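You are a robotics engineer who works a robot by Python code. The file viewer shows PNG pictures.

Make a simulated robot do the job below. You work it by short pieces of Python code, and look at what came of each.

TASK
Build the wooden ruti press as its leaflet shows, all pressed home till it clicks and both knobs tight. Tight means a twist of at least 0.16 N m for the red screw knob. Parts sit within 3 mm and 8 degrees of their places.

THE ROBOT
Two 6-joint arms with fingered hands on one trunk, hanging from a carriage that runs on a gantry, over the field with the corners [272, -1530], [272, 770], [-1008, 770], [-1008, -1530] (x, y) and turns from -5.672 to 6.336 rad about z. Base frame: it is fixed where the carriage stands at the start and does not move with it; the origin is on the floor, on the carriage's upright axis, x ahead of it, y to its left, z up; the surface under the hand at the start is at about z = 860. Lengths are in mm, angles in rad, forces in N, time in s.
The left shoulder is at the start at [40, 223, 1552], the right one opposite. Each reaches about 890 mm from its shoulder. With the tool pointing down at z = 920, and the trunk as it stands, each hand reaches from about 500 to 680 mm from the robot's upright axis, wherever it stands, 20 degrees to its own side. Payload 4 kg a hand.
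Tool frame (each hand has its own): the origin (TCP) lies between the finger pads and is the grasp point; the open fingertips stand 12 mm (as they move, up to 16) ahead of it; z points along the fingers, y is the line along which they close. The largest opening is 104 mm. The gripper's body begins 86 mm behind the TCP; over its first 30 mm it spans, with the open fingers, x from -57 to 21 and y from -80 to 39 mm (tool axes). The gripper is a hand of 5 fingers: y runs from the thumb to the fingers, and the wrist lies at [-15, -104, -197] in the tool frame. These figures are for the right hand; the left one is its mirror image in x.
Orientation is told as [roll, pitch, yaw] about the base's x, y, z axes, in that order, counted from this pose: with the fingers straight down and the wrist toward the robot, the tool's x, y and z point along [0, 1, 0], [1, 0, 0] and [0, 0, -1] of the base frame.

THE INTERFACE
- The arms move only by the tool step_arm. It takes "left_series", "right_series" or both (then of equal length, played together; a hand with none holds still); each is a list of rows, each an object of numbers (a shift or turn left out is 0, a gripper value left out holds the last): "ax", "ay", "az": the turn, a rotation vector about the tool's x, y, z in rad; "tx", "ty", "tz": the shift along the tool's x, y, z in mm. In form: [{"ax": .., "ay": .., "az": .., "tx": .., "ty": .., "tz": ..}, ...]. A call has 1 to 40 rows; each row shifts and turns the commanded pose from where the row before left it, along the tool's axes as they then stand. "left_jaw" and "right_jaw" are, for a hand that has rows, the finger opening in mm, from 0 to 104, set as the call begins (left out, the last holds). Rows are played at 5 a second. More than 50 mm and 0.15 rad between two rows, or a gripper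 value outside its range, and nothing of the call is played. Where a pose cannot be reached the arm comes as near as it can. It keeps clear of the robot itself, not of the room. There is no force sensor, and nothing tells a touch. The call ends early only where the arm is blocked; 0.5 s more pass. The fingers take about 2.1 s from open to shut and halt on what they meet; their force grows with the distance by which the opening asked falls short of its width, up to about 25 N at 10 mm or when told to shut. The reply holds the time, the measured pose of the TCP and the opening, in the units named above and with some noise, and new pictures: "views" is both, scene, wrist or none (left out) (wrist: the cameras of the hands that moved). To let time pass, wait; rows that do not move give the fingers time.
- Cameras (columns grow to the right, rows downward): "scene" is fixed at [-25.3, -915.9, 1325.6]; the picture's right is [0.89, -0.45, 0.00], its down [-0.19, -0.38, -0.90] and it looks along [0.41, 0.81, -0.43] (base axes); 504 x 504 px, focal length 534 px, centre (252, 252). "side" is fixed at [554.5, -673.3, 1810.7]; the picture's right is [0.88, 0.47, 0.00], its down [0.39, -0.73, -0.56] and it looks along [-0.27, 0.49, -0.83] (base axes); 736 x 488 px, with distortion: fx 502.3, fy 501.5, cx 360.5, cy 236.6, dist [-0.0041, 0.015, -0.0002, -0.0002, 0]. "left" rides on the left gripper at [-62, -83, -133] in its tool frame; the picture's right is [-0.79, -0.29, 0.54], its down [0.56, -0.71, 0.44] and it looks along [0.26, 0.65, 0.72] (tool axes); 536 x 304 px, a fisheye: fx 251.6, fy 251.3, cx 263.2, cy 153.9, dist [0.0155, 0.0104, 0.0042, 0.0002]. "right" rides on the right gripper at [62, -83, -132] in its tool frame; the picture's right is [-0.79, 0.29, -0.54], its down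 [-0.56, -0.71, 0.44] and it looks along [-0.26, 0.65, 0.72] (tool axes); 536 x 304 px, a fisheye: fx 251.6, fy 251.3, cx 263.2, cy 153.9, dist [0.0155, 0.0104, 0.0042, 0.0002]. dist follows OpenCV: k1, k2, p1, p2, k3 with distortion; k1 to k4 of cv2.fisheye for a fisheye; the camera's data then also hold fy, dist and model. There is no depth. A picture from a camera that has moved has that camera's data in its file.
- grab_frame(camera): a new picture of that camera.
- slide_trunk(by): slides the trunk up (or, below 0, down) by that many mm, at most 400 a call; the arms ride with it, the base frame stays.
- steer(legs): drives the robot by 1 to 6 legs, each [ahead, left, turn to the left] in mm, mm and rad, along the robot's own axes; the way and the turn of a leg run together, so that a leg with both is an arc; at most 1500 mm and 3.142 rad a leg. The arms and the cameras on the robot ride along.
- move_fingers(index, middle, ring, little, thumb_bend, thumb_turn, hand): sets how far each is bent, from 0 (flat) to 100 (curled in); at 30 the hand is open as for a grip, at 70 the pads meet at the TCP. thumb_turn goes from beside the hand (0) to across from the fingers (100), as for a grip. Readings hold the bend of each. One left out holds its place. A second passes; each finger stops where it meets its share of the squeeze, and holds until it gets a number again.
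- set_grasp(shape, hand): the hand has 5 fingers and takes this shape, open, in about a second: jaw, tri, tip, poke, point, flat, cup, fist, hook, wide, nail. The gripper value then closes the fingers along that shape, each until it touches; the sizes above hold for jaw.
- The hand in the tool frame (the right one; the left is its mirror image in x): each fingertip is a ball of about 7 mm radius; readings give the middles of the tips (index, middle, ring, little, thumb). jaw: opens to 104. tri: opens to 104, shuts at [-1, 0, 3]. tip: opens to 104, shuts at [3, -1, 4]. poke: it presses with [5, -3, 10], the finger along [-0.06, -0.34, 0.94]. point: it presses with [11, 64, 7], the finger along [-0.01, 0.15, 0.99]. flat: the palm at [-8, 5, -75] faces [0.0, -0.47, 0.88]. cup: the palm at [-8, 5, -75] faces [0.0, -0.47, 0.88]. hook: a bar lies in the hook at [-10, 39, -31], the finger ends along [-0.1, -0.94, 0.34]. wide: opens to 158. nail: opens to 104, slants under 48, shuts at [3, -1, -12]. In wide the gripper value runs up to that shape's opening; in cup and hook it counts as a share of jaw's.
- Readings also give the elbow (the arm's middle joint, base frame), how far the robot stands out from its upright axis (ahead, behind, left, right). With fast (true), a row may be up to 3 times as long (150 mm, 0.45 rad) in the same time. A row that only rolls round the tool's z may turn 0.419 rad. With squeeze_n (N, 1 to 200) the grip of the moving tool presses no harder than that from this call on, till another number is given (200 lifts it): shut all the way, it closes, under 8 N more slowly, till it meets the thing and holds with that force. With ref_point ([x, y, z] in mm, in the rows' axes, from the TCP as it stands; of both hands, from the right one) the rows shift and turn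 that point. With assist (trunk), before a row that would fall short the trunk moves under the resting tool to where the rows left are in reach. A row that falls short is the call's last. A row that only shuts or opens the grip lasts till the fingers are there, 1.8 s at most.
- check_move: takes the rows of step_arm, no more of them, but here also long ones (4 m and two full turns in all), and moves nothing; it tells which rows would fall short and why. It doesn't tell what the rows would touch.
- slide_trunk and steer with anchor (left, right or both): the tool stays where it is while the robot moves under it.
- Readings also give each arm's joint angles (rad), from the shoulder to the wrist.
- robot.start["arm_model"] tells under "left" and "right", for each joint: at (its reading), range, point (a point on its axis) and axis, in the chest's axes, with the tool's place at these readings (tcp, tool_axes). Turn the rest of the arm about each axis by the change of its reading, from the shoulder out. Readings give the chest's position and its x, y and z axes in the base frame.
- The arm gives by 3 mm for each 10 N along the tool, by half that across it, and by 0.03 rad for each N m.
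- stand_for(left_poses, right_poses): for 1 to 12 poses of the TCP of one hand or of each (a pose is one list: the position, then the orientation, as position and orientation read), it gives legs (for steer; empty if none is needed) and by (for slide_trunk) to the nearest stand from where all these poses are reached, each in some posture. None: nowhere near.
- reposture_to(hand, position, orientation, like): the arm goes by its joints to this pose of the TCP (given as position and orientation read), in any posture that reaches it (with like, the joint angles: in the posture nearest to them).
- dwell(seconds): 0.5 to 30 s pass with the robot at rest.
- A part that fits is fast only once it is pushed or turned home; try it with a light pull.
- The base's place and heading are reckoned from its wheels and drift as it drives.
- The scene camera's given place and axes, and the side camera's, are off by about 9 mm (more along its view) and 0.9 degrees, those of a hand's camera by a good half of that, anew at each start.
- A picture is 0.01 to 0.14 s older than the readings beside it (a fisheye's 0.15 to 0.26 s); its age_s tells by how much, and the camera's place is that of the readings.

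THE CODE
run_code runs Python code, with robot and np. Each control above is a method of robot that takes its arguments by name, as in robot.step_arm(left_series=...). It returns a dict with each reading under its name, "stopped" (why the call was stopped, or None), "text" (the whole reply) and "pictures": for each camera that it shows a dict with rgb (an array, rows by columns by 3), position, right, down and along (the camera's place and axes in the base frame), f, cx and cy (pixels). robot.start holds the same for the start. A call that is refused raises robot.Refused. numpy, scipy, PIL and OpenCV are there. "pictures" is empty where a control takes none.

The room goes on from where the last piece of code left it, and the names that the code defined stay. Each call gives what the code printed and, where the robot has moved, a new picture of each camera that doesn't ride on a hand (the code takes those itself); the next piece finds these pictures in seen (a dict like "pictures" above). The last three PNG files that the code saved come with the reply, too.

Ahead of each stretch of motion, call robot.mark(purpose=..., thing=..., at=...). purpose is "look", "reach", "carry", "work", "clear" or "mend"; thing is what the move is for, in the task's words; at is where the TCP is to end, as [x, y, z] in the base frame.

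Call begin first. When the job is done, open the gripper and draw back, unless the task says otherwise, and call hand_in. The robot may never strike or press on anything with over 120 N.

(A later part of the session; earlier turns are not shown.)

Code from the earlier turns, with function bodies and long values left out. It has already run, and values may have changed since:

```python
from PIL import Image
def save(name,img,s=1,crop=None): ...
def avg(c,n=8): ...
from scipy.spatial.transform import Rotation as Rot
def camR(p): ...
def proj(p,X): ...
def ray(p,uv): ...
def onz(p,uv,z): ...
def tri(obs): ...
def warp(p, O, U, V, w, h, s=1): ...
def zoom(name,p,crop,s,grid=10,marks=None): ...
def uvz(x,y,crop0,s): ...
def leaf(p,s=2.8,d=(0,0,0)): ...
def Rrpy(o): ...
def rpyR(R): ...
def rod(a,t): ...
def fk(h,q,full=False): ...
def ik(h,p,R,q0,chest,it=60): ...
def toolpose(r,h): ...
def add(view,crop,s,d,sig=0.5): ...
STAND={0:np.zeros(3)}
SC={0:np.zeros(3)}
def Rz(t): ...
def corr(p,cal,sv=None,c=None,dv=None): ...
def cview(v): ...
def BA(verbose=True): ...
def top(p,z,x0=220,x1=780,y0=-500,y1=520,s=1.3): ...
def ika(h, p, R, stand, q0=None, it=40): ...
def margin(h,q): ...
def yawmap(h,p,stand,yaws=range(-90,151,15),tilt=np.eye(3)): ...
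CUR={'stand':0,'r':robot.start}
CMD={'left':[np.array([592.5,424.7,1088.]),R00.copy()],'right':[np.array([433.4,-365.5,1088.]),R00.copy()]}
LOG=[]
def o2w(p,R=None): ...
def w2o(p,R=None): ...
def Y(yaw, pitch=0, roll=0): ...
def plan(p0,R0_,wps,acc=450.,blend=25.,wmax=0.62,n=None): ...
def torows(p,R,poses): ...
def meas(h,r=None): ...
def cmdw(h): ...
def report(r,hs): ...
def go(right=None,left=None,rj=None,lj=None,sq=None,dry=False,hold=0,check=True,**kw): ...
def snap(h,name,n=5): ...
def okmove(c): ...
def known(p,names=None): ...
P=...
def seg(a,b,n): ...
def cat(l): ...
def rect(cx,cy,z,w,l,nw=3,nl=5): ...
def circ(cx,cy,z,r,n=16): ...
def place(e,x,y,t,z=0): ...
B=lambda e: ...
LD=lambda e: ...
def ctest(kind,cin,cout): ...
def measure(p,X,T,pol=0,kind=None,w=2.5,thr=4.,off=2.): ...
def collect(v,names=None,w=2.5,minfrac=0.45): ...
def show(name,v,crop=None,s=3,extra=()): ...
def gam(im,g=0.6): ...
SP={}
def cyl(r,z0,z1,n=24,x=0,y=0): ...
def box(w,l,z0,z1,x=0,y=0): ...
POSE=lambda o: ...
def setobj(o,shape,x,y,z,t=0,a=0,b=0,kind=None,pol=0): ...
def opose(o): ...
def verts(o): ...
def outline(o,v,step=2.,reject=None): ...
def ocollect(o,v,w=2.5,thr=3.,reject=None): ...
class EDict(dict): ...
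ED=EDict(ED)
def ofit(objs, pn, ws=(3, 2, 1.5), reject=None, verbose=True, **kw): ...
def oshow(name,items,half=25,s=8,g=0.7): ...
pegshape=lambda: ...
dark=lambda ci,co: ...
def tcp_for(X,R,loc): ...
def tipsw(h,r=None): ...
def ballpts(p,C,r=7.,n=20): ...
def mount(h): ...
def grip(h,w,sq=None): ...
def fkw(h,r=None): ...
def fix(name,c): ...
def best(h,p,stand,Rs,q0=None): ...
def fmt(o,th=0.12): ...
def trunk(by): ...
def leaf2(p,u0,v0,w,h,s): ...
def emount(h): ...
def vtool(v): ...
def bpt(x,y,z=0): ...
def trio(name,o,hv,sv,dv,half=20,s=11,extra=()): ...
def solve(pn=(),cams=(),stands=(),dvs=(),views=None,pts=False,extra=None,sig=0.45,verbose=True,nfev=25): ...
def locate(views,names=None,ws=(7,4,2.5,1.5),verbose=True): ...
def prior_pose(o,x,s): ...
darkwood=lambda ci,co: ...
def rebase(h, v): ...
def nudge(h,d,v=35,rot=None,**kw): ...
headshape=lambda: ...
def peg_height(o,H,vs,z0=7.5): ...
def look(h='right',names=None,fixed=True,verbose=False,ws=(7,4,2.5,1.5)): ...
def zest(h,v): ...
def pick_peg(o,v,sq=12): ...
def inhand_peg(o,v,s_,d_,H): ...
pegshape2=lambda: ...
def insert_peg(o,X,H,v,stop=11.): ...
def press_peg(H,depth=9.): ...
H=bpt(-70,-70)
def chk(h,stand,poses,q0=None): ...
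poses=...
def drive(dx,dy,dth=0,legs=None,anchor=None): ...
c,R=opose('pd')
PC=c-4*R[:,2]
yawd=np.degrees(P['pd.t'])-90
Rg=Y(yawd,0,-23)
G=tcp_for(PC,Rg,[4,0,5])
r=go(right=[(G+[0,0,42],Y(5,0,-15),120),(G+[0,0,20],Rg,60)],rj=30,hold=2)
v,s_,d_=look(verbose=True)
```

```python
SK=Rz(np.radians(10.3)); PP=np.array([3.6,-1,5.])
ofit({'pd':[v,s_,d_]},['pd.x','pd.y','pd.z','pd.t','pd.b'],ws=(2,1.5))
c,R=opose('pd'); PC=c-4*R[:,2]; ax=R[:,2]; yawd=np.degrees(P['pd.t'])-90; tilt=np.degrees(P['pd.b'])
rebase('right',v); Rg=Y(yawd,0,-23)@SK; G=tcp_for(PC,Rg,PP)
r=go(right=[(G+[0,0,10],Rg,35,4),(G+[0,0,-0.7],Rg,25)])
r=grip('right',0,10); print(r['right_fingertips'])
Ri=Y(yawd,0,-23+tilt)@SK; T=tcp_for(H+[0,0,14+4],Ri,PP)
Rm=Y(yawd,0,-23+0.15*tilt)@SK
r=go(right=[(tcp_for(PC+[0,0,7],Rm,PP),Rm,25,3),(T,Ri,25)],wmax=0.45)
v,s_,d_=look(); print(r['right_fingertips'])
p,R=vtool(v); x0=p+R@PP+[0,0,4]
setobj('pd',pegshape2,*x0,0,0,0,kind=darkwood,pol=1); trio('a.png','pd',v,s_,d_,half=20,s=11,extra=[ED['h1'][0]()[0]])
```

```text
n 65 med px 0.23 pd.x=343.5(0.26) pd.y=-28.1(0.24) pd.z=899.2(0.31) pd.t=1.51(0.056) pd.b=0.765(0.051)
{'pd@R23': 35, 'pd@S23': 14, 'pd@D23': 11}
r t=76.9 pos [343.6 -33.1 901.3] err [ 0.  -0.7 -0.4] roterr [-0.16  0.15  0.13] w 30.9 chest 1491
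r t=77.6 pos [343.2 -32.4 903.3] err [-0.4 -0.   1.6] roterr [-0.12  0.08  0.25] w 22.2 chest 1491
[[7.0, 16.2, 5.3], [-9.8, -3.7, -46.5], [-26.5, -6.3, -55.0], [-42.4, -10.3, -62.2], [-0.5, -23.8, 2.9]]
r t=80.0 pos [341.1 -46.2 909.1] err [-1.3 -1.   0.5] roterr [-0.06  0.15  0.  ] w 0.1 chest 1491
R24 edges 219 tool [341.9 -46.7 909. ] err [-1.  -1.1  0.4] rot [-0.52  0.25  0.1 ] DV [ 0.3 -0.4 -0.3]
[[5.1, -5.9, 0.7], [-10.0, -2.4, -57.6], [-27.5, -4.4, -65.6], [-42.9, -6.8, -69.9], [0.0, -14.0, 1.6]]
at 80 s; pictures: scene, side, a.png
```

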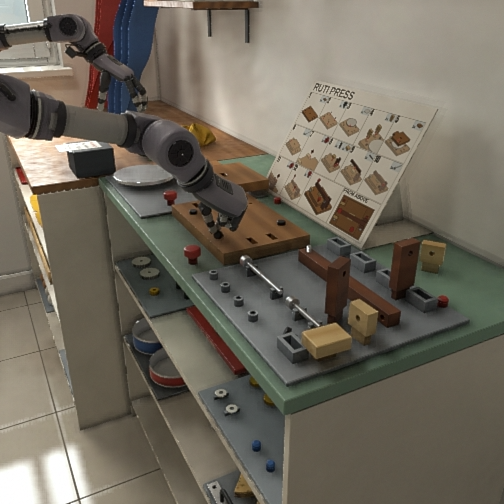

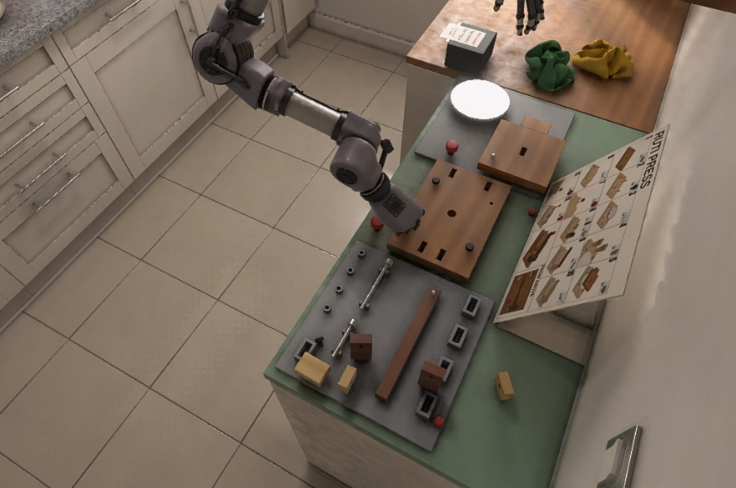

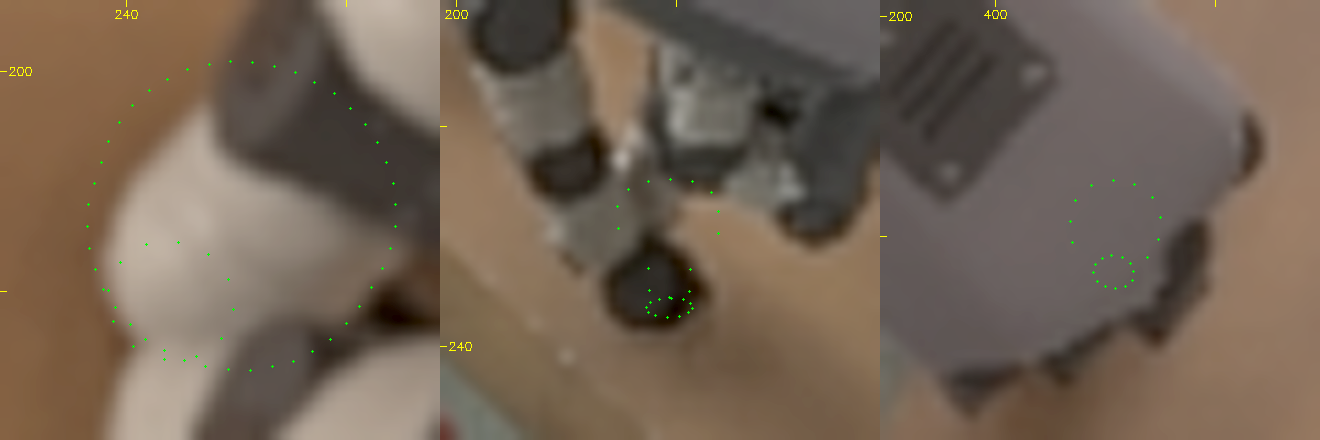

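```python
S,D,Rv=cview(s_),cview(d_),cview(v)
Image.fromarray(np.hstack([gam(zoom(None,S,(190,205,250,265),11)),gam(zoom(None,Rv,(200,170,320,290),5.5))])).save('a.png')
print([onz(S,(217.7,234.5),z).round(1) for z in (890,896)])
for l in LOG[-4:]: print(l['clock'],l['right_position'],l['right_fingertips'][0],l['right_fingertips'][4],l['right_bend'])
print(tipsw('right',LOG[-2])[[0,4]]-H)
```

```text
[array([340.9, -35.4, 890. ]), array([335.5, -47.8, 896. ])]
75.7 [342.8, -33.3, 923.4] [6.9, 20.3, 4.1] [1.0, -23.3, 2.7] [59.0, 93.0, 95.0, 96.0, 58.0, 100.0]
76.9 [342.9, -34.3, 901.3] [6.9, 20.3, 4.1] [0.0, -24.3, 3.1] [60.0, 93.0, 95.0, 96.0, 58.0, 100.0]
77.6 [342.5, -33.6, 903.3] [7.0, 16.2, 5.3] [-0.5, -23.8, 2.9] [63.0, 93.0, 95.0, 96.0, 59.0, 100.0]
80.0 [340.4, -47.4, 909.1] [5.1, -5.9, 0.7] [0.0, -14.0, 1.6] [73.0, 100.0, 100.0, 100.0, 63.0, 100.0]
[[ 18.548   7.682   9.609]
 [-22.041  10.69   11.958]]
at 80 s; pictures: a.png
```

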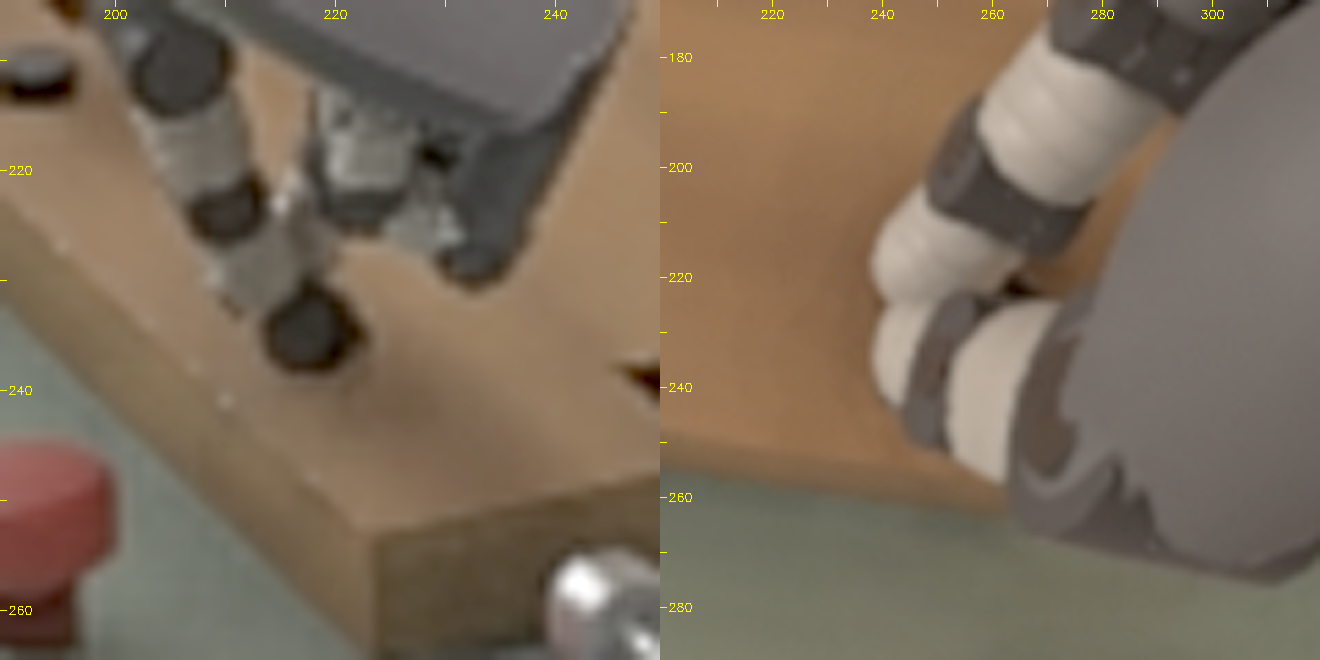

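```python
PC=np.array([335.5,-47.8,896.2]); Rg=Y(-41,0,22)@SK; G=tcp_for(PC,Rg,PP)
c,C=cmdw('right')
r=go(right=[(c+[0,0,14],C,50)])
r=go(right=[(G+[0,0,23],Rg,60)],rj=30,hold=1); print(r['right_fingertips'])
v,s_,d_=look()
setobj('pd',pegshape2,333.5,-50,899,np.radians(-131),0,np.radians(46),kind=darkwood,pol=1)
ofit({'pd':[v,s_]},['pd.x','pd.y','pd.z','pd.t','pd.b'],ws=(6,4,2,1.5))
c,R=opose('pd'); print('top',c-H,'axis',R[:,2],np.degrees([P['pd.t'],P['pd.b']]),'tip',c-18*R[:,2]-H,'low',verts('pd')[0][:,2].min()-H[2])
trio('a.png','pd',v,s_,d_,half=26,s=8)
```

```text
r t=80.7 pos [342.1 -46.5 922.7] err [-0.8 -0.8  0.1] roterr [-0.22  0.19  0.01] w 0.1 chest 1491
r t=82.9 pos [332.9 -53.  922.8] err [ 0.7 -0.9  0.4] roterr [-0.22 -0.01 -0.11] w 29.7 chest 1491
[[6.6, 21.9, 3.4], [-10.0, -4.7, -46.6], [-26.4, -7.3, -56.3], [-42.3, -10.4, -62.1], [-0.6, -23.0, 3.3]]
R25 edges 180 tool [330.9 -53.5 921.5] err [-0.8 -0.9 -1. ] rot [-0.01  0.16 -0.03] DV [-1.2 -1.  -1.5]
n 5 med px 0.00 pd.x=333.5(30) pd.y=-50.0(30) pd.z=899.0(30) pd.t=-2.29(30) pd.b=0.803(30)
{'pd@R25': 0, 'pd@S25': 0}
top [ -8.907 -10.068  11.773] axis [-0.472 -0.543  0.695] [-131.   46.] tip [-0.412 -0.295 -0.731] low 0.5748393983340065
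at 83 s; pictures: scene, side, a.png
```

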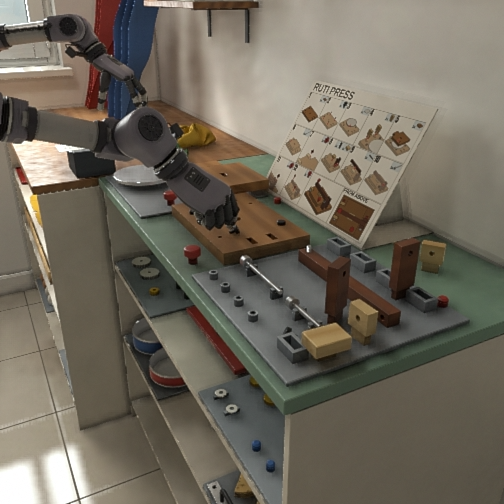

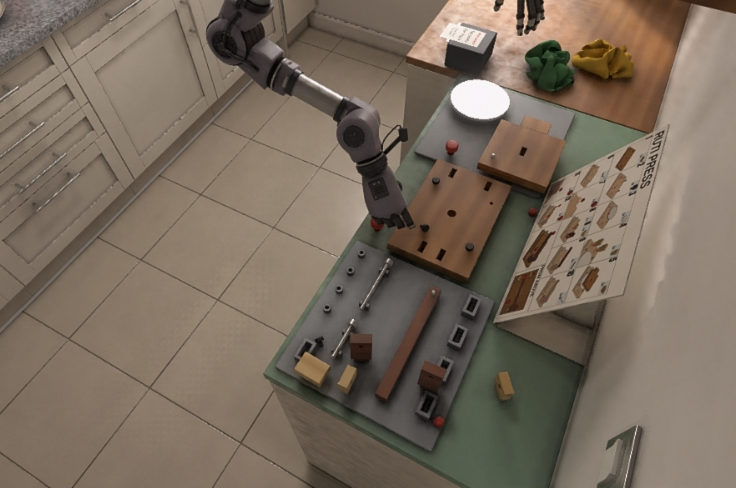

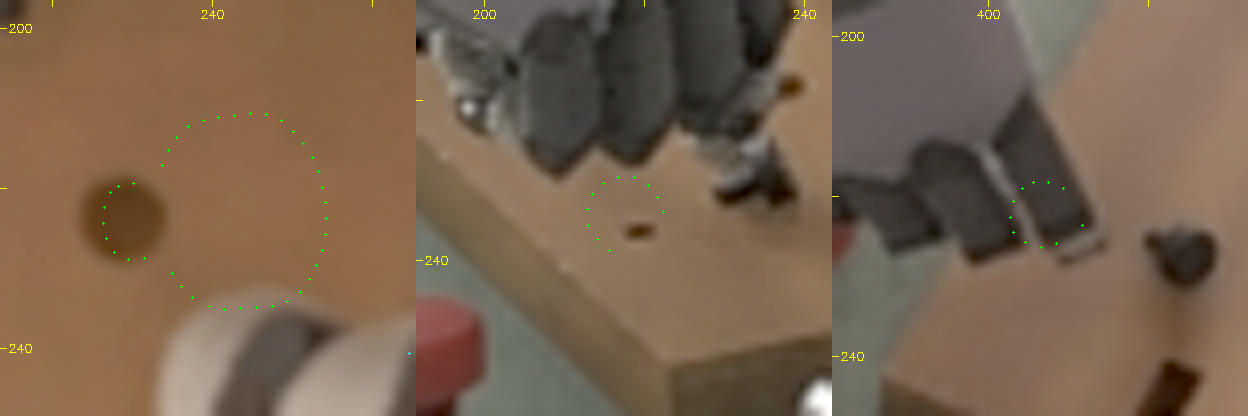

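```python
v,s_,d_=look()
S,D,Rv=cview(s_),cview(d_),cview(v)
Image.fromarray(np.hstack([gam(zoom(None,S,(205,205,265,265),7)),gam(zoom(None,D,(395,195,455,255),7)),gam(zoom(None,Rv,(160,110,300,250),3))])).save('a.png')
```

```text
R26 edges 179 tool [330.9 -53.5 921.5] err [-0.6 -0.7 -1. ] rot [-0.    0.15 -0.05] DV [-0.9 -0.8 -1.5]
at 83 s; pictures: a.png
```

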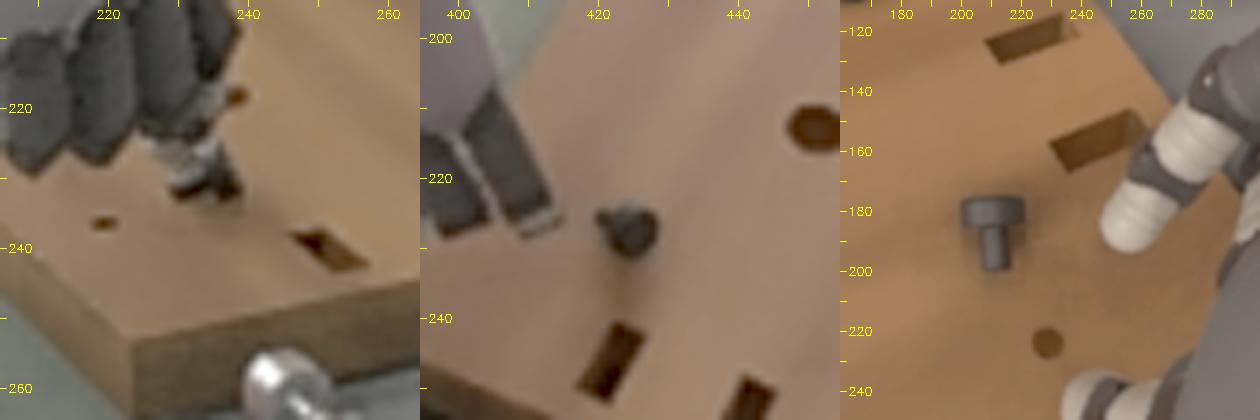

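```python
t=tri([(Rv,(210.5,177)),(D,(425.5,228.5))])[0]; s=tri([(Rv,(211,199)),(D,(420.5,225.5))])[0]; print(t,s)
a=(t-s)/np.linalg.norm(t-s)
setobj('pd',pegshape2,*t,np.arctan2(a[1],a[0]),0,np.radians(70),kind=darkwood,pol=1)
ofit({'pd':[v,s_,d_]},['pd.x','pd.y','pd.z','pd.t','pd.b'],ws=(4,3,2,1.5),reject={s_:lambda q:q[1]<229})
c,R=opose('pd'); print('top',c,'axis',R[:,2],np.degrees([P['pd.t'],P['pd.b']]),'tip',c-18*R[:,2]-H,'low',[V[:,2].min()-H[2] for V in verts('pd')])
trio('a.png','pd',v,s_,d_,half=18,s=12)
```

```text
[380.066 -43.966 897.189] [365.523 -37.021 890.414]
n 62 med px 0.22 pd.x=381.6(0.19) pd.y=-43.8(0.16) pd.z=898.1(0.44) pd.t=-0.388(0.019) pd.b=1.17(0.025)
{'pd@R26': 35, 'pd@S26': 10, 'pd@D26': 12}
top [381.601 -43.833 898.055] axis [ 0.851 -0.348  0.394] [-22.251  66.812] tip [23.881  2.364  3.74 ] low [np.float64(-0.12283914763997927), np.float64(0.3390819226549411)]
at 83 s; pictures: a.png
```

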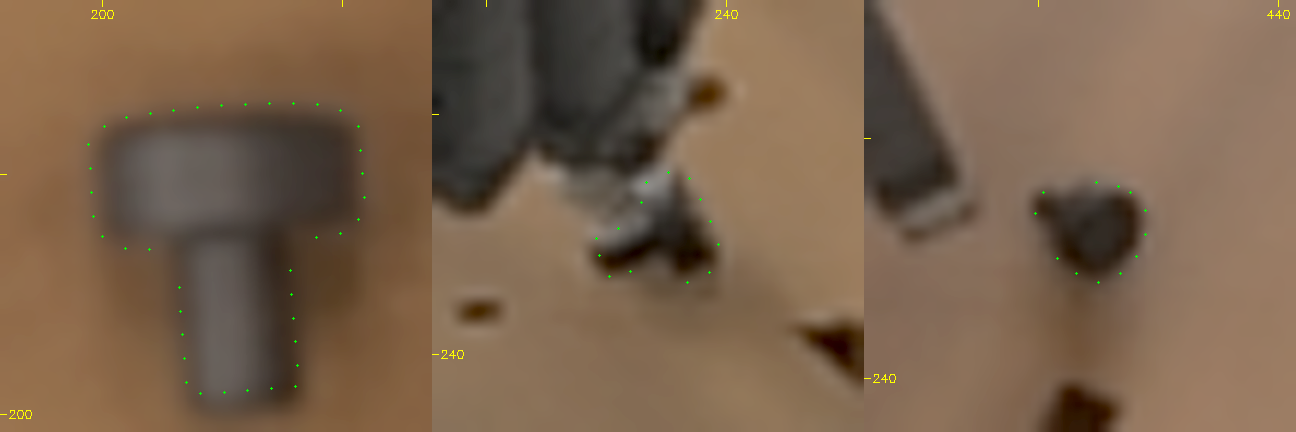

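```python
ofit({'pd':[v,s_,d_]},['pd.x','pd.y','pd.z','pd.t','pd.b','pL','ph'],ws=(2,1.5),reject={s_:lambda q:q[1]<229})
print(np.degrees([P['pd.t'],P['pd.b']]),[V[:,2].min()-H[2] for V in verts('pd')])
PP=np.array([3.6,-1,6.])
c,R=opose('pd'); PC=c-P['ph']/2*R[:,2]; yawd=np.degrees(P['pd.t'])+90; tilt=np.degrees(P['pd.b'])
Rg=Y(yawd,0,25)@SK; G=tcp_for(PC+[0,0,1],Rg,PP)
print(chk('right',(39,305,0,1491),[('g',G,Rg),('i',H+[0,0,18],Y(yawd,0,-42)@SK),('i2',H+[0,0,18],Y(30,0,-42)@SK),('i3',H+[0,0,18],Y(0,0,-42)@SK)]))
c0,C=cmdw('right')
r=go(right=[(0.5*(c0+G)+[0,0,20],Y(10,0,24)@SK,120),(G+[0,0,20],Rg,100)])
v,s_,d_=look(); ofit({'pd':[v]},['pd.x','pd.y','pd.t'],ws=(3,2,1.5)); trio('a.png','pd',v,s_,d_,half=30,s=7)
```

```text
n 70 med px 0.20 pd.x=381.7(0.19) pd.y=-43.9(0.16) pd.z=897.8(0.54) pd.t=-0.389(0.016) pd.b=1.18(0.035) pL=19.9(0.32) ph=7.69(0.35)
{'pd@R26': 41, 'pd@S26': 10, 'pd@D26': 12}
[-22.264  67.442] [np.float64(-0.25835041349102994), np.float64(-0.49267284314089466)]
g e0 m0.48 q5 -1.53 el 1.34 | i e0 m0.48 q5 -0.27 el 1.89 | i2 e0 m0.54 q5 -0.24 el 1.58 | i3 e0 m0.32 q5 -0.69 el 1.54
r t=86.7 pos [383.7 -45.5 921.5] err [-0.2 -1.   0.3] roterr [ 0.17 -0.12  0.11] w 29.7 chest 1491
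R27 edges 150 tool [384.1 -42.7 919.8] err [-0.2  1.5 -1.4] rot [ 0.01 -0.07 -0.24] DV [ 1.3  1.3 -1.2]
n 31 med px 0.23 pd.x=381.6(0.14) pd.y=-43.6(0.27) pd.t=-0.366(0.023)
{'pd@R27': 28}
at 87 s; pictures: scene, side, a.png
```

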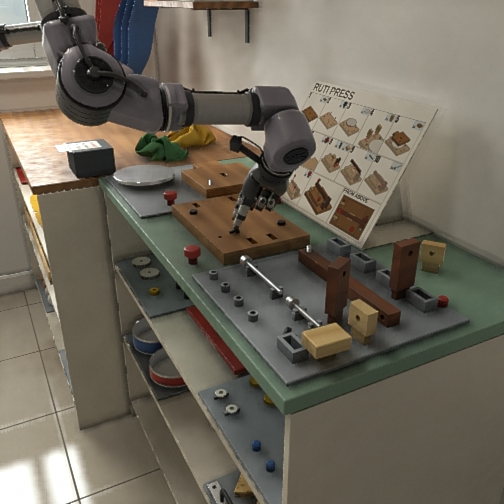

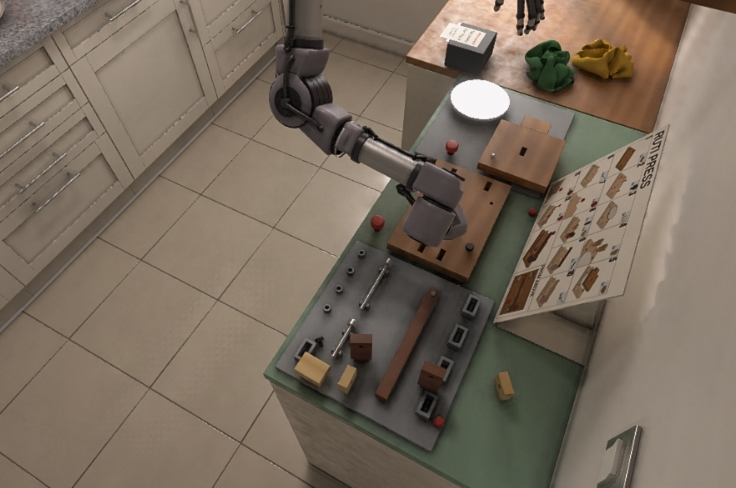

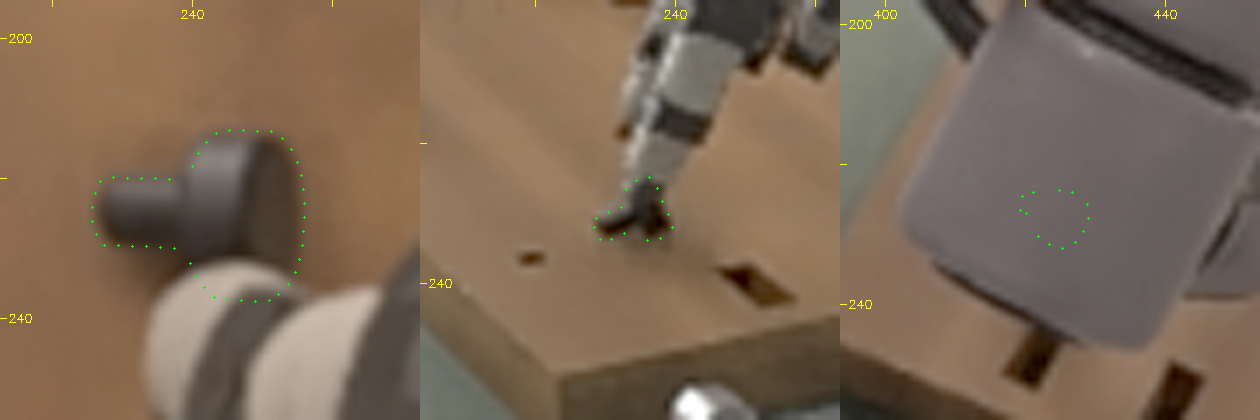

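```python
P['pL']=20.; P['ph']=8.
c,R=opose('pd'); PC=c-4*R[:,2]; G=tcp_for(PC+[0,0,1],Rg,PP); rebase('right',v)
r=go(right=[(G+[0,0,10],Rg,35,4),(G+[0,0,-0.4],Rg,25)])
v,s_,d_=look(); p,R=vtool(v); print('pinch-head',p+R@PP-PC, r['right_fingertips'])
trio('a.png','pd',v,s_,d_,half=22,s=10)
```

```text
r t=87.9 pos [382.8 -46.7 902.3] err [-1.  -2.5  1.6] roterr [ 0.17 -0.12 -0.06] w 29.7 chest 1491
R28 edges 120 tool [382.5 -45.8 901. ] err [-1.1 -1.6  0.3] rot [ 0.03  0.05 -0.2 ] DV [-1.1  0.2 -0.3]
pinch-head [-1.297 -1.563  0.897] [[6.6, 21.9, 3.4], [-10.0, -4.7, -46.6], [-26.4, -7.3, -56.3], [-42.3, -10.4, -62.1], [-0.6, -23.0, 3.3]]
at 88 s; pictures: scene, side, a.png
```

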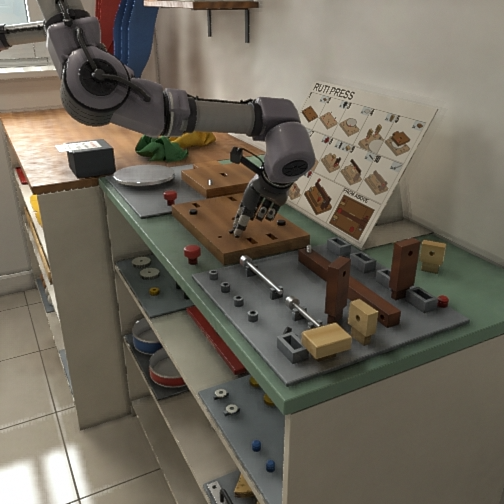

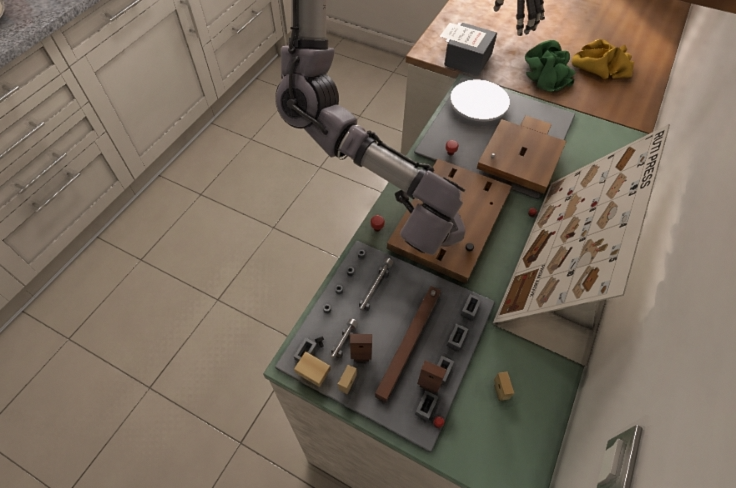

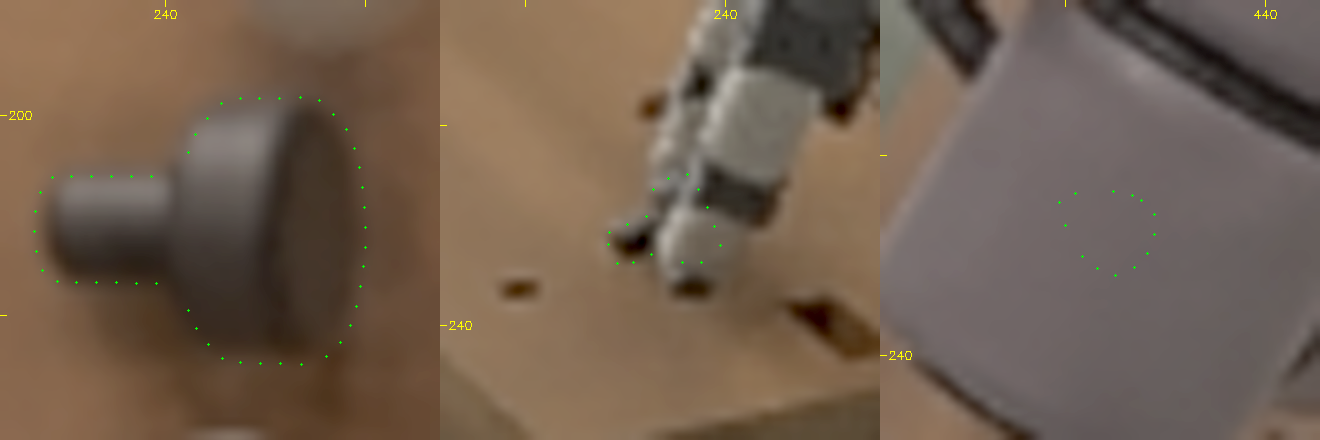

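```python
r=go(right=[(cmdw('right')[0]+[0.5,0.3,0],Rg,5)],rj=0,sq=7,hold=7); print(r['right_fingertips'])
v,s_,d_=look(); trio('a.png','pd',v,s_,d_,half=22,s=10)
```

```text
r t=90.5 pos [385.  -46.1 902.1] err [ 0.9 -2.2  1.4] roterr [ 0.17 -0.12 -0.08] w 13.5 chest 1491
[[7.0, 13.3, 3.9], [-9.8, -3.1, -53.9], [-27.6, -6.1, -63.1], [-42.2, -8.7, -68.0], [-0.6, -15.7, 3.0]]
R29 edges 140 tool [384.5 -45.4 901.2] err [ 0.3 -1.6  0.5] rot [-0.02  0.02 -0.19] DV [ 1.1  1.  -0.5]
at 91 s; pictures: scene, side, a.png
```

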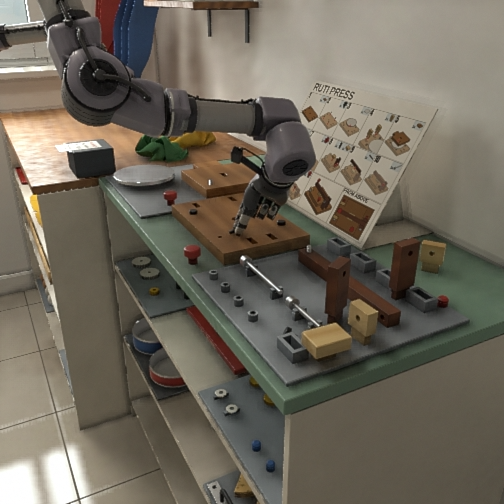

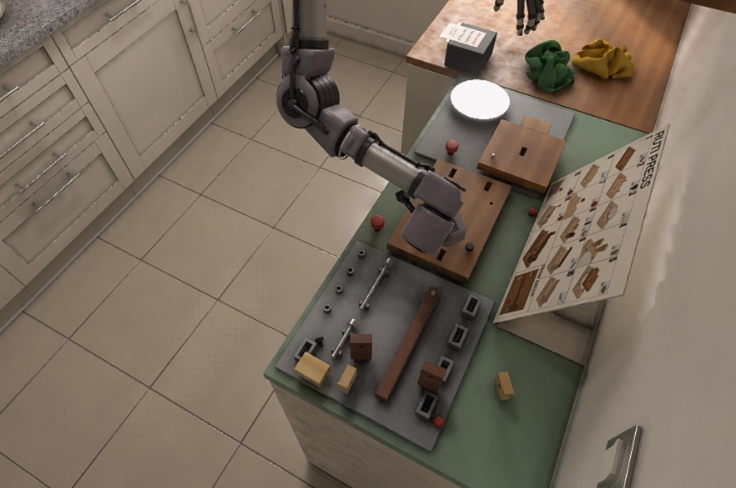

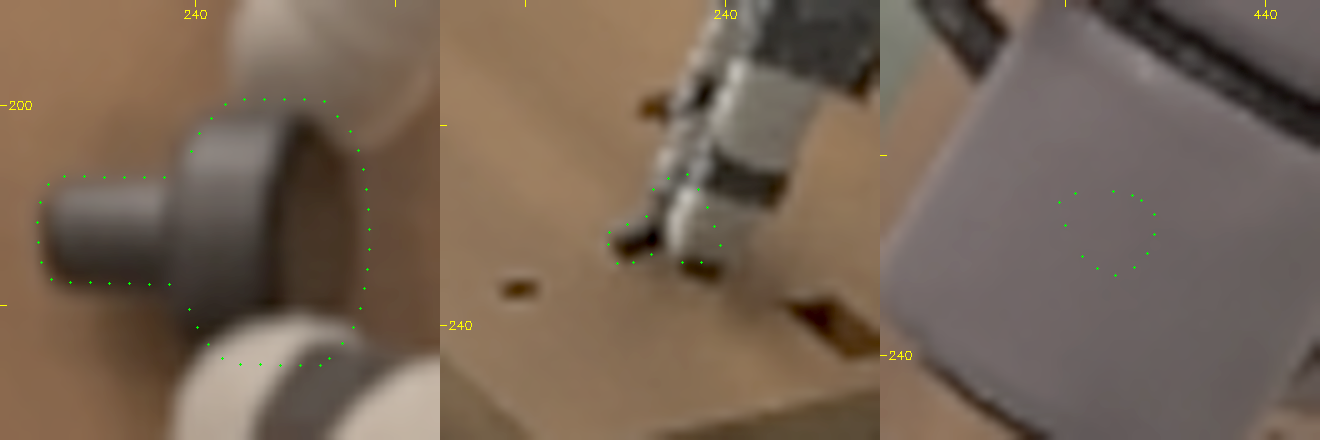

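```python
def inhand(o,v): 
    p,R=vtool(v); c,Q=opose(o); return (c-p)@R,R.T@Q
def setpose(o,c,Q):
    e=Rot.from_matrix(Q).as_euler('ZYX')
    for n,x in zip(POSE(o),(*c,e[0],e[2],e[1])): P[n]=float(x)
def carryobj(o,v,ih): p,R=vtool(v); setpose(o,p+R@ih[0],R@ih[1])
def align(a,b):
    k=np.cross(a,b); n=np.linalg.norm(k); return np.eye(3) if n<1e-9 else rod(k/n,np.arctan2(n,a@b))
ofit({'pd':[v]},['pd.x','pd.y','pd.t'],ws=(2,1.5),reject={v:lambda q:q[1]>220 or (q[1]<203 and q[0]>243)})
ih=inhand('pd',v); print(ih[0],ih[1][:,2]); p,R=vtool(v)
Ri=Rz(np.radians(-8))@align(R@ih[1][:,2],np.array([0,0,1.]))@cmdw('right')[1]; T=tcp_for(H+[0,0,25],Ri,ih[0])
c,C=cmdw('right')
r=go(right=[(c+[0,0,14],C,40,6),(T+[0,0,6],Ri,60,4),(T,Ri,25)],sq=10,rj=0,wmax=0.55); print(r['right_fingertips'])
v,s_,d_=look(); carryobj('pd',v,ih); trio('a.png','pd',v,s_,d_,half=22,s=10,extra=[ED['h1'][0]()[0]])
```

```text
n 26 med px 0.18 pd.x=381.4(0.19) pd.y=-43.2(0.48) pd.t=-0.295(0.035)
{'pd@R29': 23}
[1.962 0.535 4.66 ] [-0.644  0.208 -0.736]
r t=93.8 pos [338.5 -44.  918.2] err [-1.7 -3.8  1.4] roterr [-0.01  0.03 -0.24] w 12.3 chest 1491
[[7.0, 12.2, 4.1], [-9.6, -2.7, -55.8], [-27.6, -6.0, -62.5], [-43.1, -7.6, -68.5], [-0.7, -13.1, 3.3]]
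R30 edges 161 tool [339.2 -42.6 919.9] err [-1.  -2.5  3.1] rot [ 0.08  0.23 -0.17] DV [0.6 0.8 1.9]
at 94 s; pictures: scene, side, a.png
```

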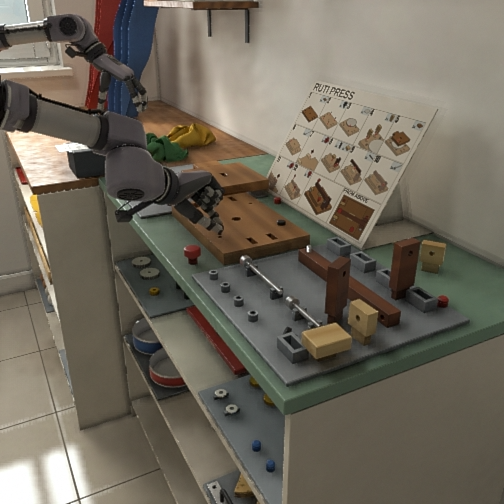

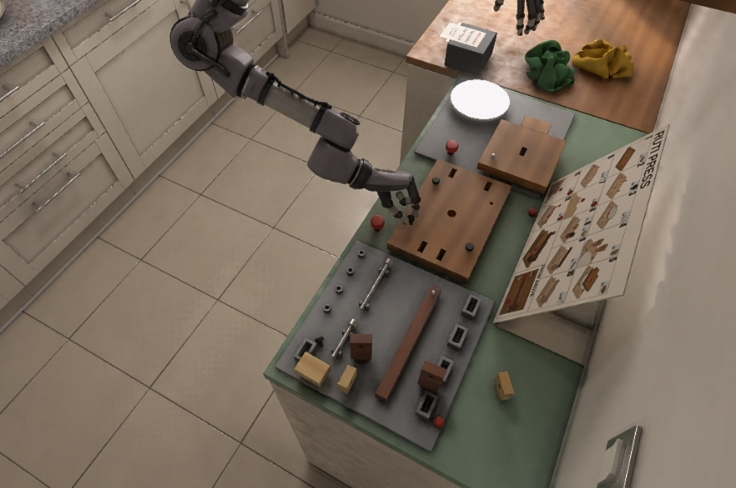

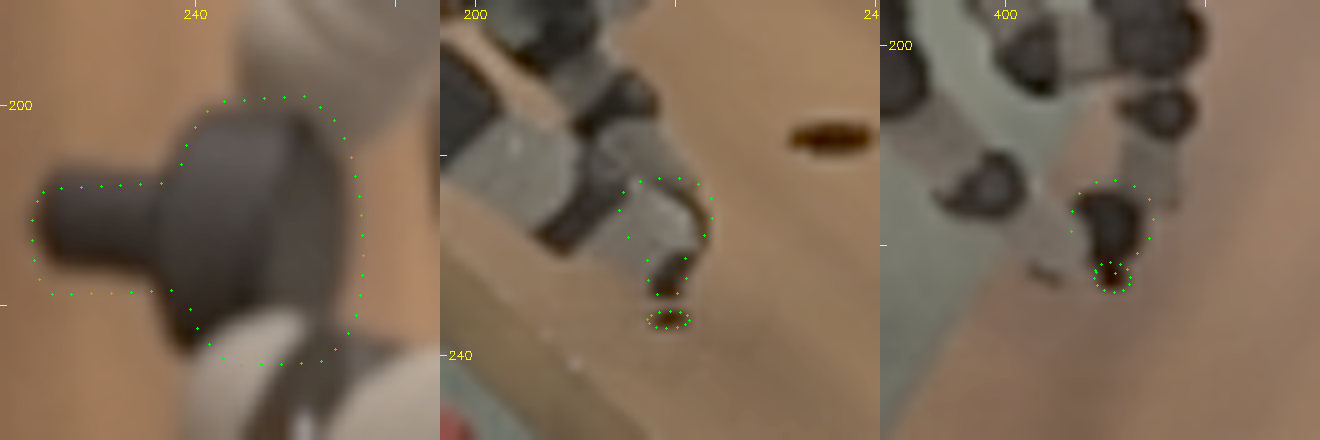

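```python
c,Q=opose('pd'); setpose('pd',c,align(np.array([0,0,1.]),Q[:,2])); x0=c.copy()
ofit({'pd':[v,s_,d_]},['pd.x','pd.y','pd.z','pd.a','pd.b'],ws=(4,3,2,1.5),reject={v:lambda q:(q[1]>219 and q[0]>239) or (q[1]<205 and q[0]>243),s_:lambda q:q[1]<230.5 and q[0]<221 or q[1]<228,d_:lambda q:q[1]>221},extra=prior_pose('pd',x0,1.5))
c,Q=opose('pd'); print('axis',Q[:,2],'tip-hole',c-20*Q[:,2]-H)
trio('a.png','pd',v,s_,d_,half=22,s=10,extra=[ED['h1'][0]()[0]])
```

```text
n 52 med px 0.30 pd.x=340.1(0.44) pd.y=-43.1(0.17) pd.z=913.9(0.19) pd.a=0.128(0.013) pd.b=-0.196(0.023)
{'pd@R30': 31, 'pd@S30': 4, 'pd@D30': 9}
axis [-0.193 -0.128  0.973] tip-hole [ 1.535 -0.603  7.243]
at 94 s; pictures: a.png
```

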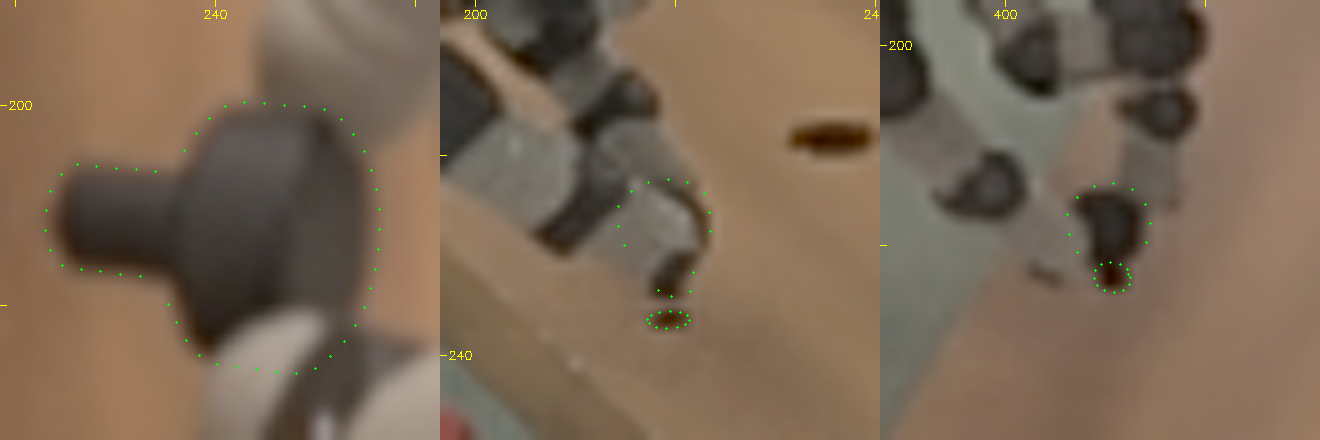

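```python
REJ=lambda v,s_,d_:{v:lambda q:(q[1]>219 and q[0]>239) or (q[1]<205 and q[0]>243),s_:lambda q:q[1]<proj(cview(s_),opose('pd')[0])[1]+5.5,d_:lambda q:q[1]>221}
ofit({'pd':[v,s_,d_]},['pd.x','pd.y','pd.z','pd.a','pd.b','pR','pr','pL'],ws=(2,1.5),reject=REJ(v,s_,d_),extra=lambda:np.r_[prior_pose('pd',x0,1.5)(),(P['pL']-20)/.3])
c,Q=opose('pd'); print('axis',Q[:,2],'tip-hole',c-P['pL']*Q[:,2]-H)
ih=inhand('pd',v); rebase('right',v)
Ri=align(Q[:,2],np.array([0,0,1.]))@cmdw('right')[1]; T=tcp_for(H+[0,0,23],Ri,ih[0])
r=go(right=[(T,Ri,20)],wmax=0.4); print(r['right_fingertips'])
v,s_,d_=look(); carryobj('pd',v,ih); c,Q=opose('pd'); setpose('pd',c,align(np.array([0,0,1.]),Q[:,2])); x0=c.copy(); print('predicted tip-hole',c-P['pL']*Q[:,2]-H)
ofit({'pd':[v,s_,d_]},['pd.x','pd.y','pd.z','pd.a','pd.b'],ws=(2,1.5),reject=REJ(v,s_,d_),extra=prior_pose('pd',x0,1.))
c,Q=opose('pd'); print('axis',Q[:,2],'tip-hole',c-P['pL']*Q[:,2]-H)
trio('a.png','pd',v,s_,d_,half=22,s=10,extra=[ED['h1'][0]()[0]])
```

```text
n 55 med px 0.18 pd.x=339.6(0.52) pd.y=-42.9(0.21) pd.z=913.9(0.18) pd.a=0.117(0.015) pd.b=-0.225(0.037) pR=8.64(0.2) pr=3.89(0.12) pL=19.5(0.23)
{'pd@R30': 30, 'pd@S30': 4, 'pd@D30': 9}
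axis [-0.221 -0.116  0.968] tip-hole [ 1.529 -0.677  7.776]
r t=95.1 pos [343.4 -39.3 915.2] err [ 0.2 -0.3 -0.9] roterr [0.04 0.3  0.26] w 4.2 chest 1491
[[5.7, 7.5, 3.4], [-10.1, -4.1, -48.2], [-26.3, -6.9, -55.5], [-41.8, -9.8, -62.0], [0.3, -11.0, 3.3]]
R31 edges 155 tool [343.5 -37.6 914.6] err [ 0.1  0.9 -1.5] rot [-0.1   0.15  0.23] DV [-0.3  0.5 -0.6]
predicted tip-hole [0.218 1.226 1.927]
n 15 med px 0.07 pd.x=343.2(0.75) pd.y=-38.0(0.92) pd.z=908.5(0.77) pd.a=0.027(0.22) pd.b=-0.208(0.11)
{'pd@R31': 1, 'pd@S31': 2, 'pd@D31': 4}
axis [-0.206 -0.027  0.978] tip-hole [4.824 2.451 2.192]
at 96 s; pictures: scene, side, a.png
```

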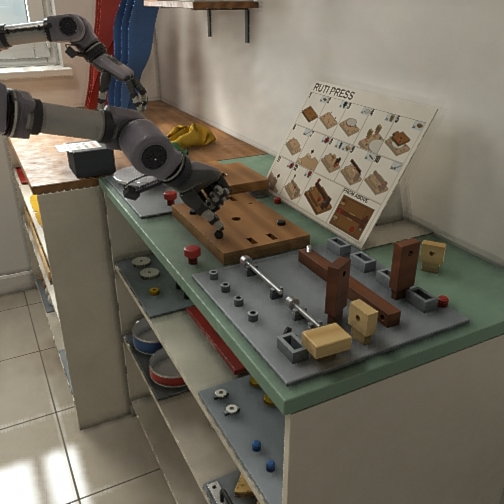

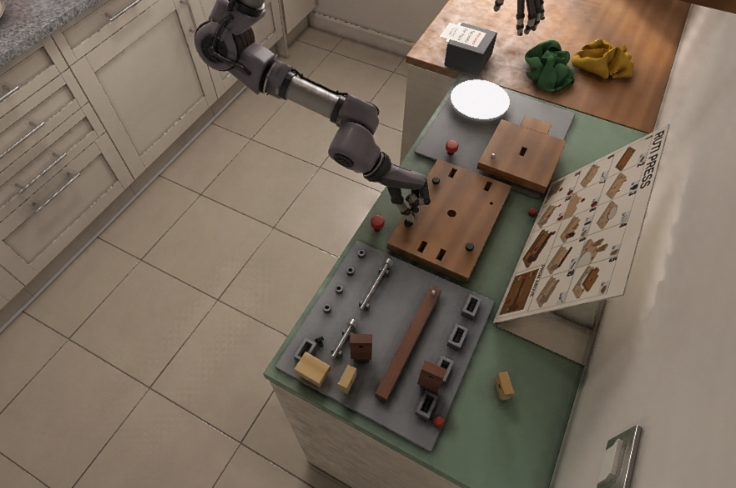

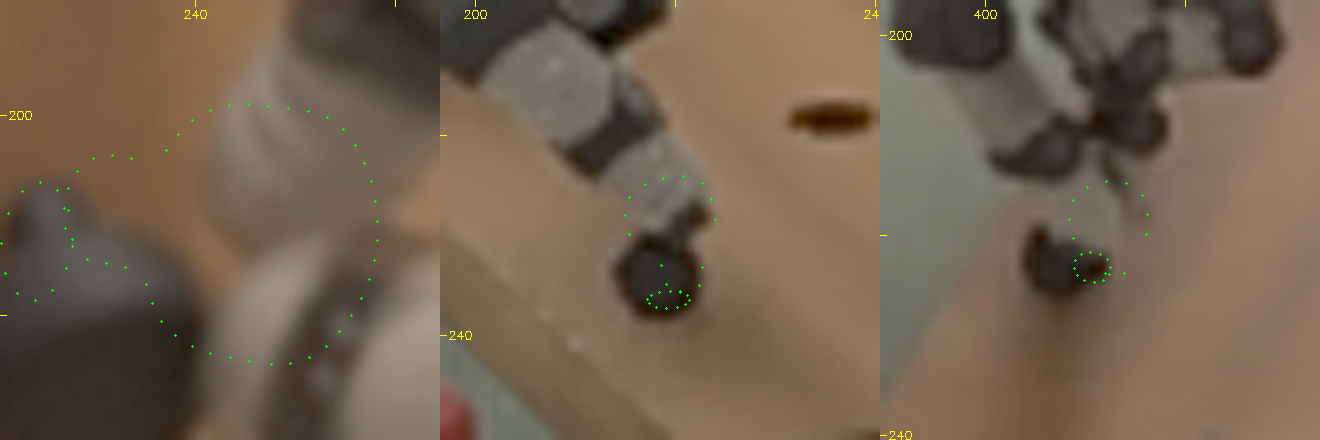

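```python
P.update(pR=8.8,pr=3.85,pL=19.7)
v,s_,d_=look()
S,D,Rv=cview(s_),cview(d_),cview(v)
t=tri([(S,(217.7,233.8)),(D,(406.5,223))])[0]; print(t-H)
setobj('pd',pegshape2,*(t+[-1,-2,1]),np.radians(-110),0,np.radians(60),kind=darkwood,pol=1)
ofit({'pd':[v,s_,d_]},['pd.x','pd.y','pd.z','pd.t','pd.b'],ws=(6,4,3,2,1.5),reject={v:lambda q:q[0]>238 and q[1]>222,s_:lambda q:q[1]<231})
c,R=opose('pd'); print('top',c,'axis',R[:,2],np.degrees([P['pd.t'],P['pd.b']]),'tip',c-P['pL']*R[:,2]-H,'low',[V[:,2].min()-H[2] for V in verts('pd')])
trio('a.png','pd',v,s_,d_,half=24,s=9,extra=[ED['h1'][0]()[0]])
```

```text
R32 edges 157 tool [343.4 -37.7 914.6] err [-0.2  0.4 -1.5] rot [-0.11  0.15  0.27] DV [-0.5  0.1 -0.6]
[ -7.006 -10.134  10.585]
n 58 med px 0.24 pd.x=334.2(0.36) pd.y=-49.0(0.18) pd.z=899.1(0.28) pd.t=-2.37(0.028) pd.b=0.856(0.013)
{'pd@R32': 37, 'pd@S32': 8, 'pd@D32': 8}
top [334.158 -48.965 899.054] axis [-0.541 -0.527  0.655] [-135.741   49.054] tip [ 2.408  1.352 -1.083] low [np.float64(0.7238311283608709), np.float64(-3.9913444418278914)]
at 96 s; pictures: a.png
```

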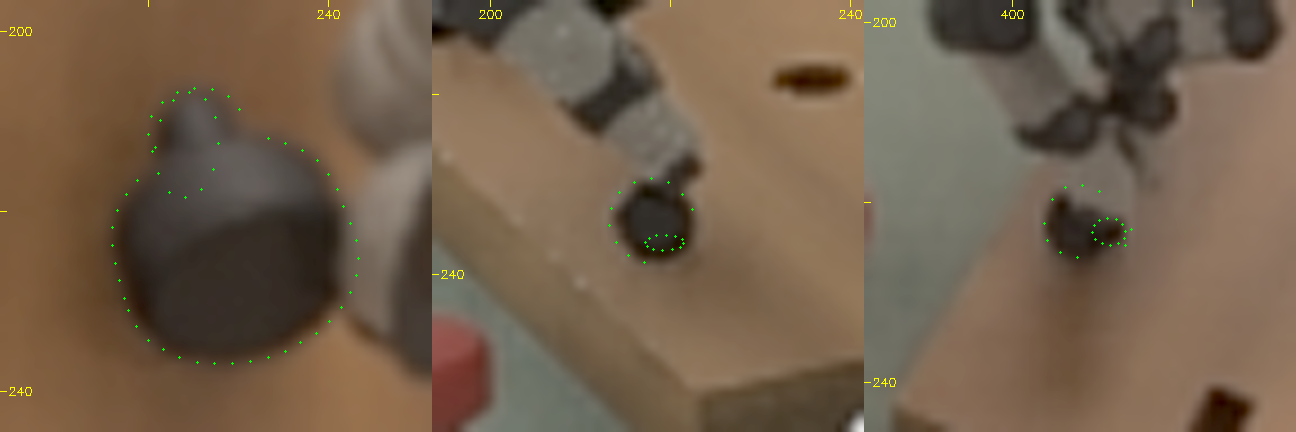

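```python
SK=Rz(np.radians(13.)); PP=np.array([3.2,-1,4.8])
yawd=np.degrees(P['pd.t'])+270; tilt=np.degrees(P['pd.b'])
print(chk('right',(39,305,0,1491),[('m',H+[0,0,40],Y(100,0,-40)@SK),('g',H+[-8,-8,14],Y(yawd,0,-tilt)@SK),('i',H+[0,0,18],Y(yawd,0,0)@SK)]))
print(chk('right',(39,305,0,1491),[('m',H+[0,0,40],Y(10,0,0)@SK),('g',H+[-8,-8,14],Y(yawd-180,0,30)@SK),('i',H+[0,0,18],Y(yawd-180,0,-19)@SK)]))
c,C=cmdw('right'); r=go(right=[(c+[1,1,13],C,20)])
v,s_,d_=look()
ofit({'pd':[v,s_,d_]},['pd.x','pd.y','pd.z','pd.t','pd.b'],ws=(4,3,2,1.5))
c,R=opose('pd'); print('top',c,'axis',R[:,2],np.degrees([P['pd.t'],P['pd.b']]),'tip',c-P['pL']*R[:,2]-H)
trio('a.png','pd',v,s_,d_,half=24,s=9)
```

```text
m e0 m0.59 q5 -0.69 el 1.78 | g e0 m0.06 q5 -1.50 el 1.26 | i e0 m0.14 q5 -1.86 el 1.55
m e0 m0.53 q5 -0.77 el 1.98 | g e0 m0.54 q5 -0.55 el 1.78 | i e0 m0.28 q5 -1.25 el 1.58
r t=97.4 pos [346.5 -37.1 927.1] err [ 2. -0. -2.] roterr [0.02 0.17 0.27] w 0.0 chest 1491
R33 edges 169 tool [345.1 -37.2 927.1] err [ 0.8 -0.  -2. ] rot [-0.09  0.12  0.3 ] DV [ 0.  -0.2 -0.1]
n 69 med px 0.15 pd.x=335.2(0.28) pd.y=-49.0(0.18) pd.z=899.6(0.22) pd.t=-2.33(0.03) pd.b=0.796(0.013)
{'pd@R33': 41, 'pd@S33': 11, 'pd@D33': 12}
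top [335.172 -48.989 899.554] axis [-0.491 -0.52   0.699] [-133.365   45.632] tip [ 2.435  1.181 -1.449]
at 98 s; pictures: scene, side, a.png
```

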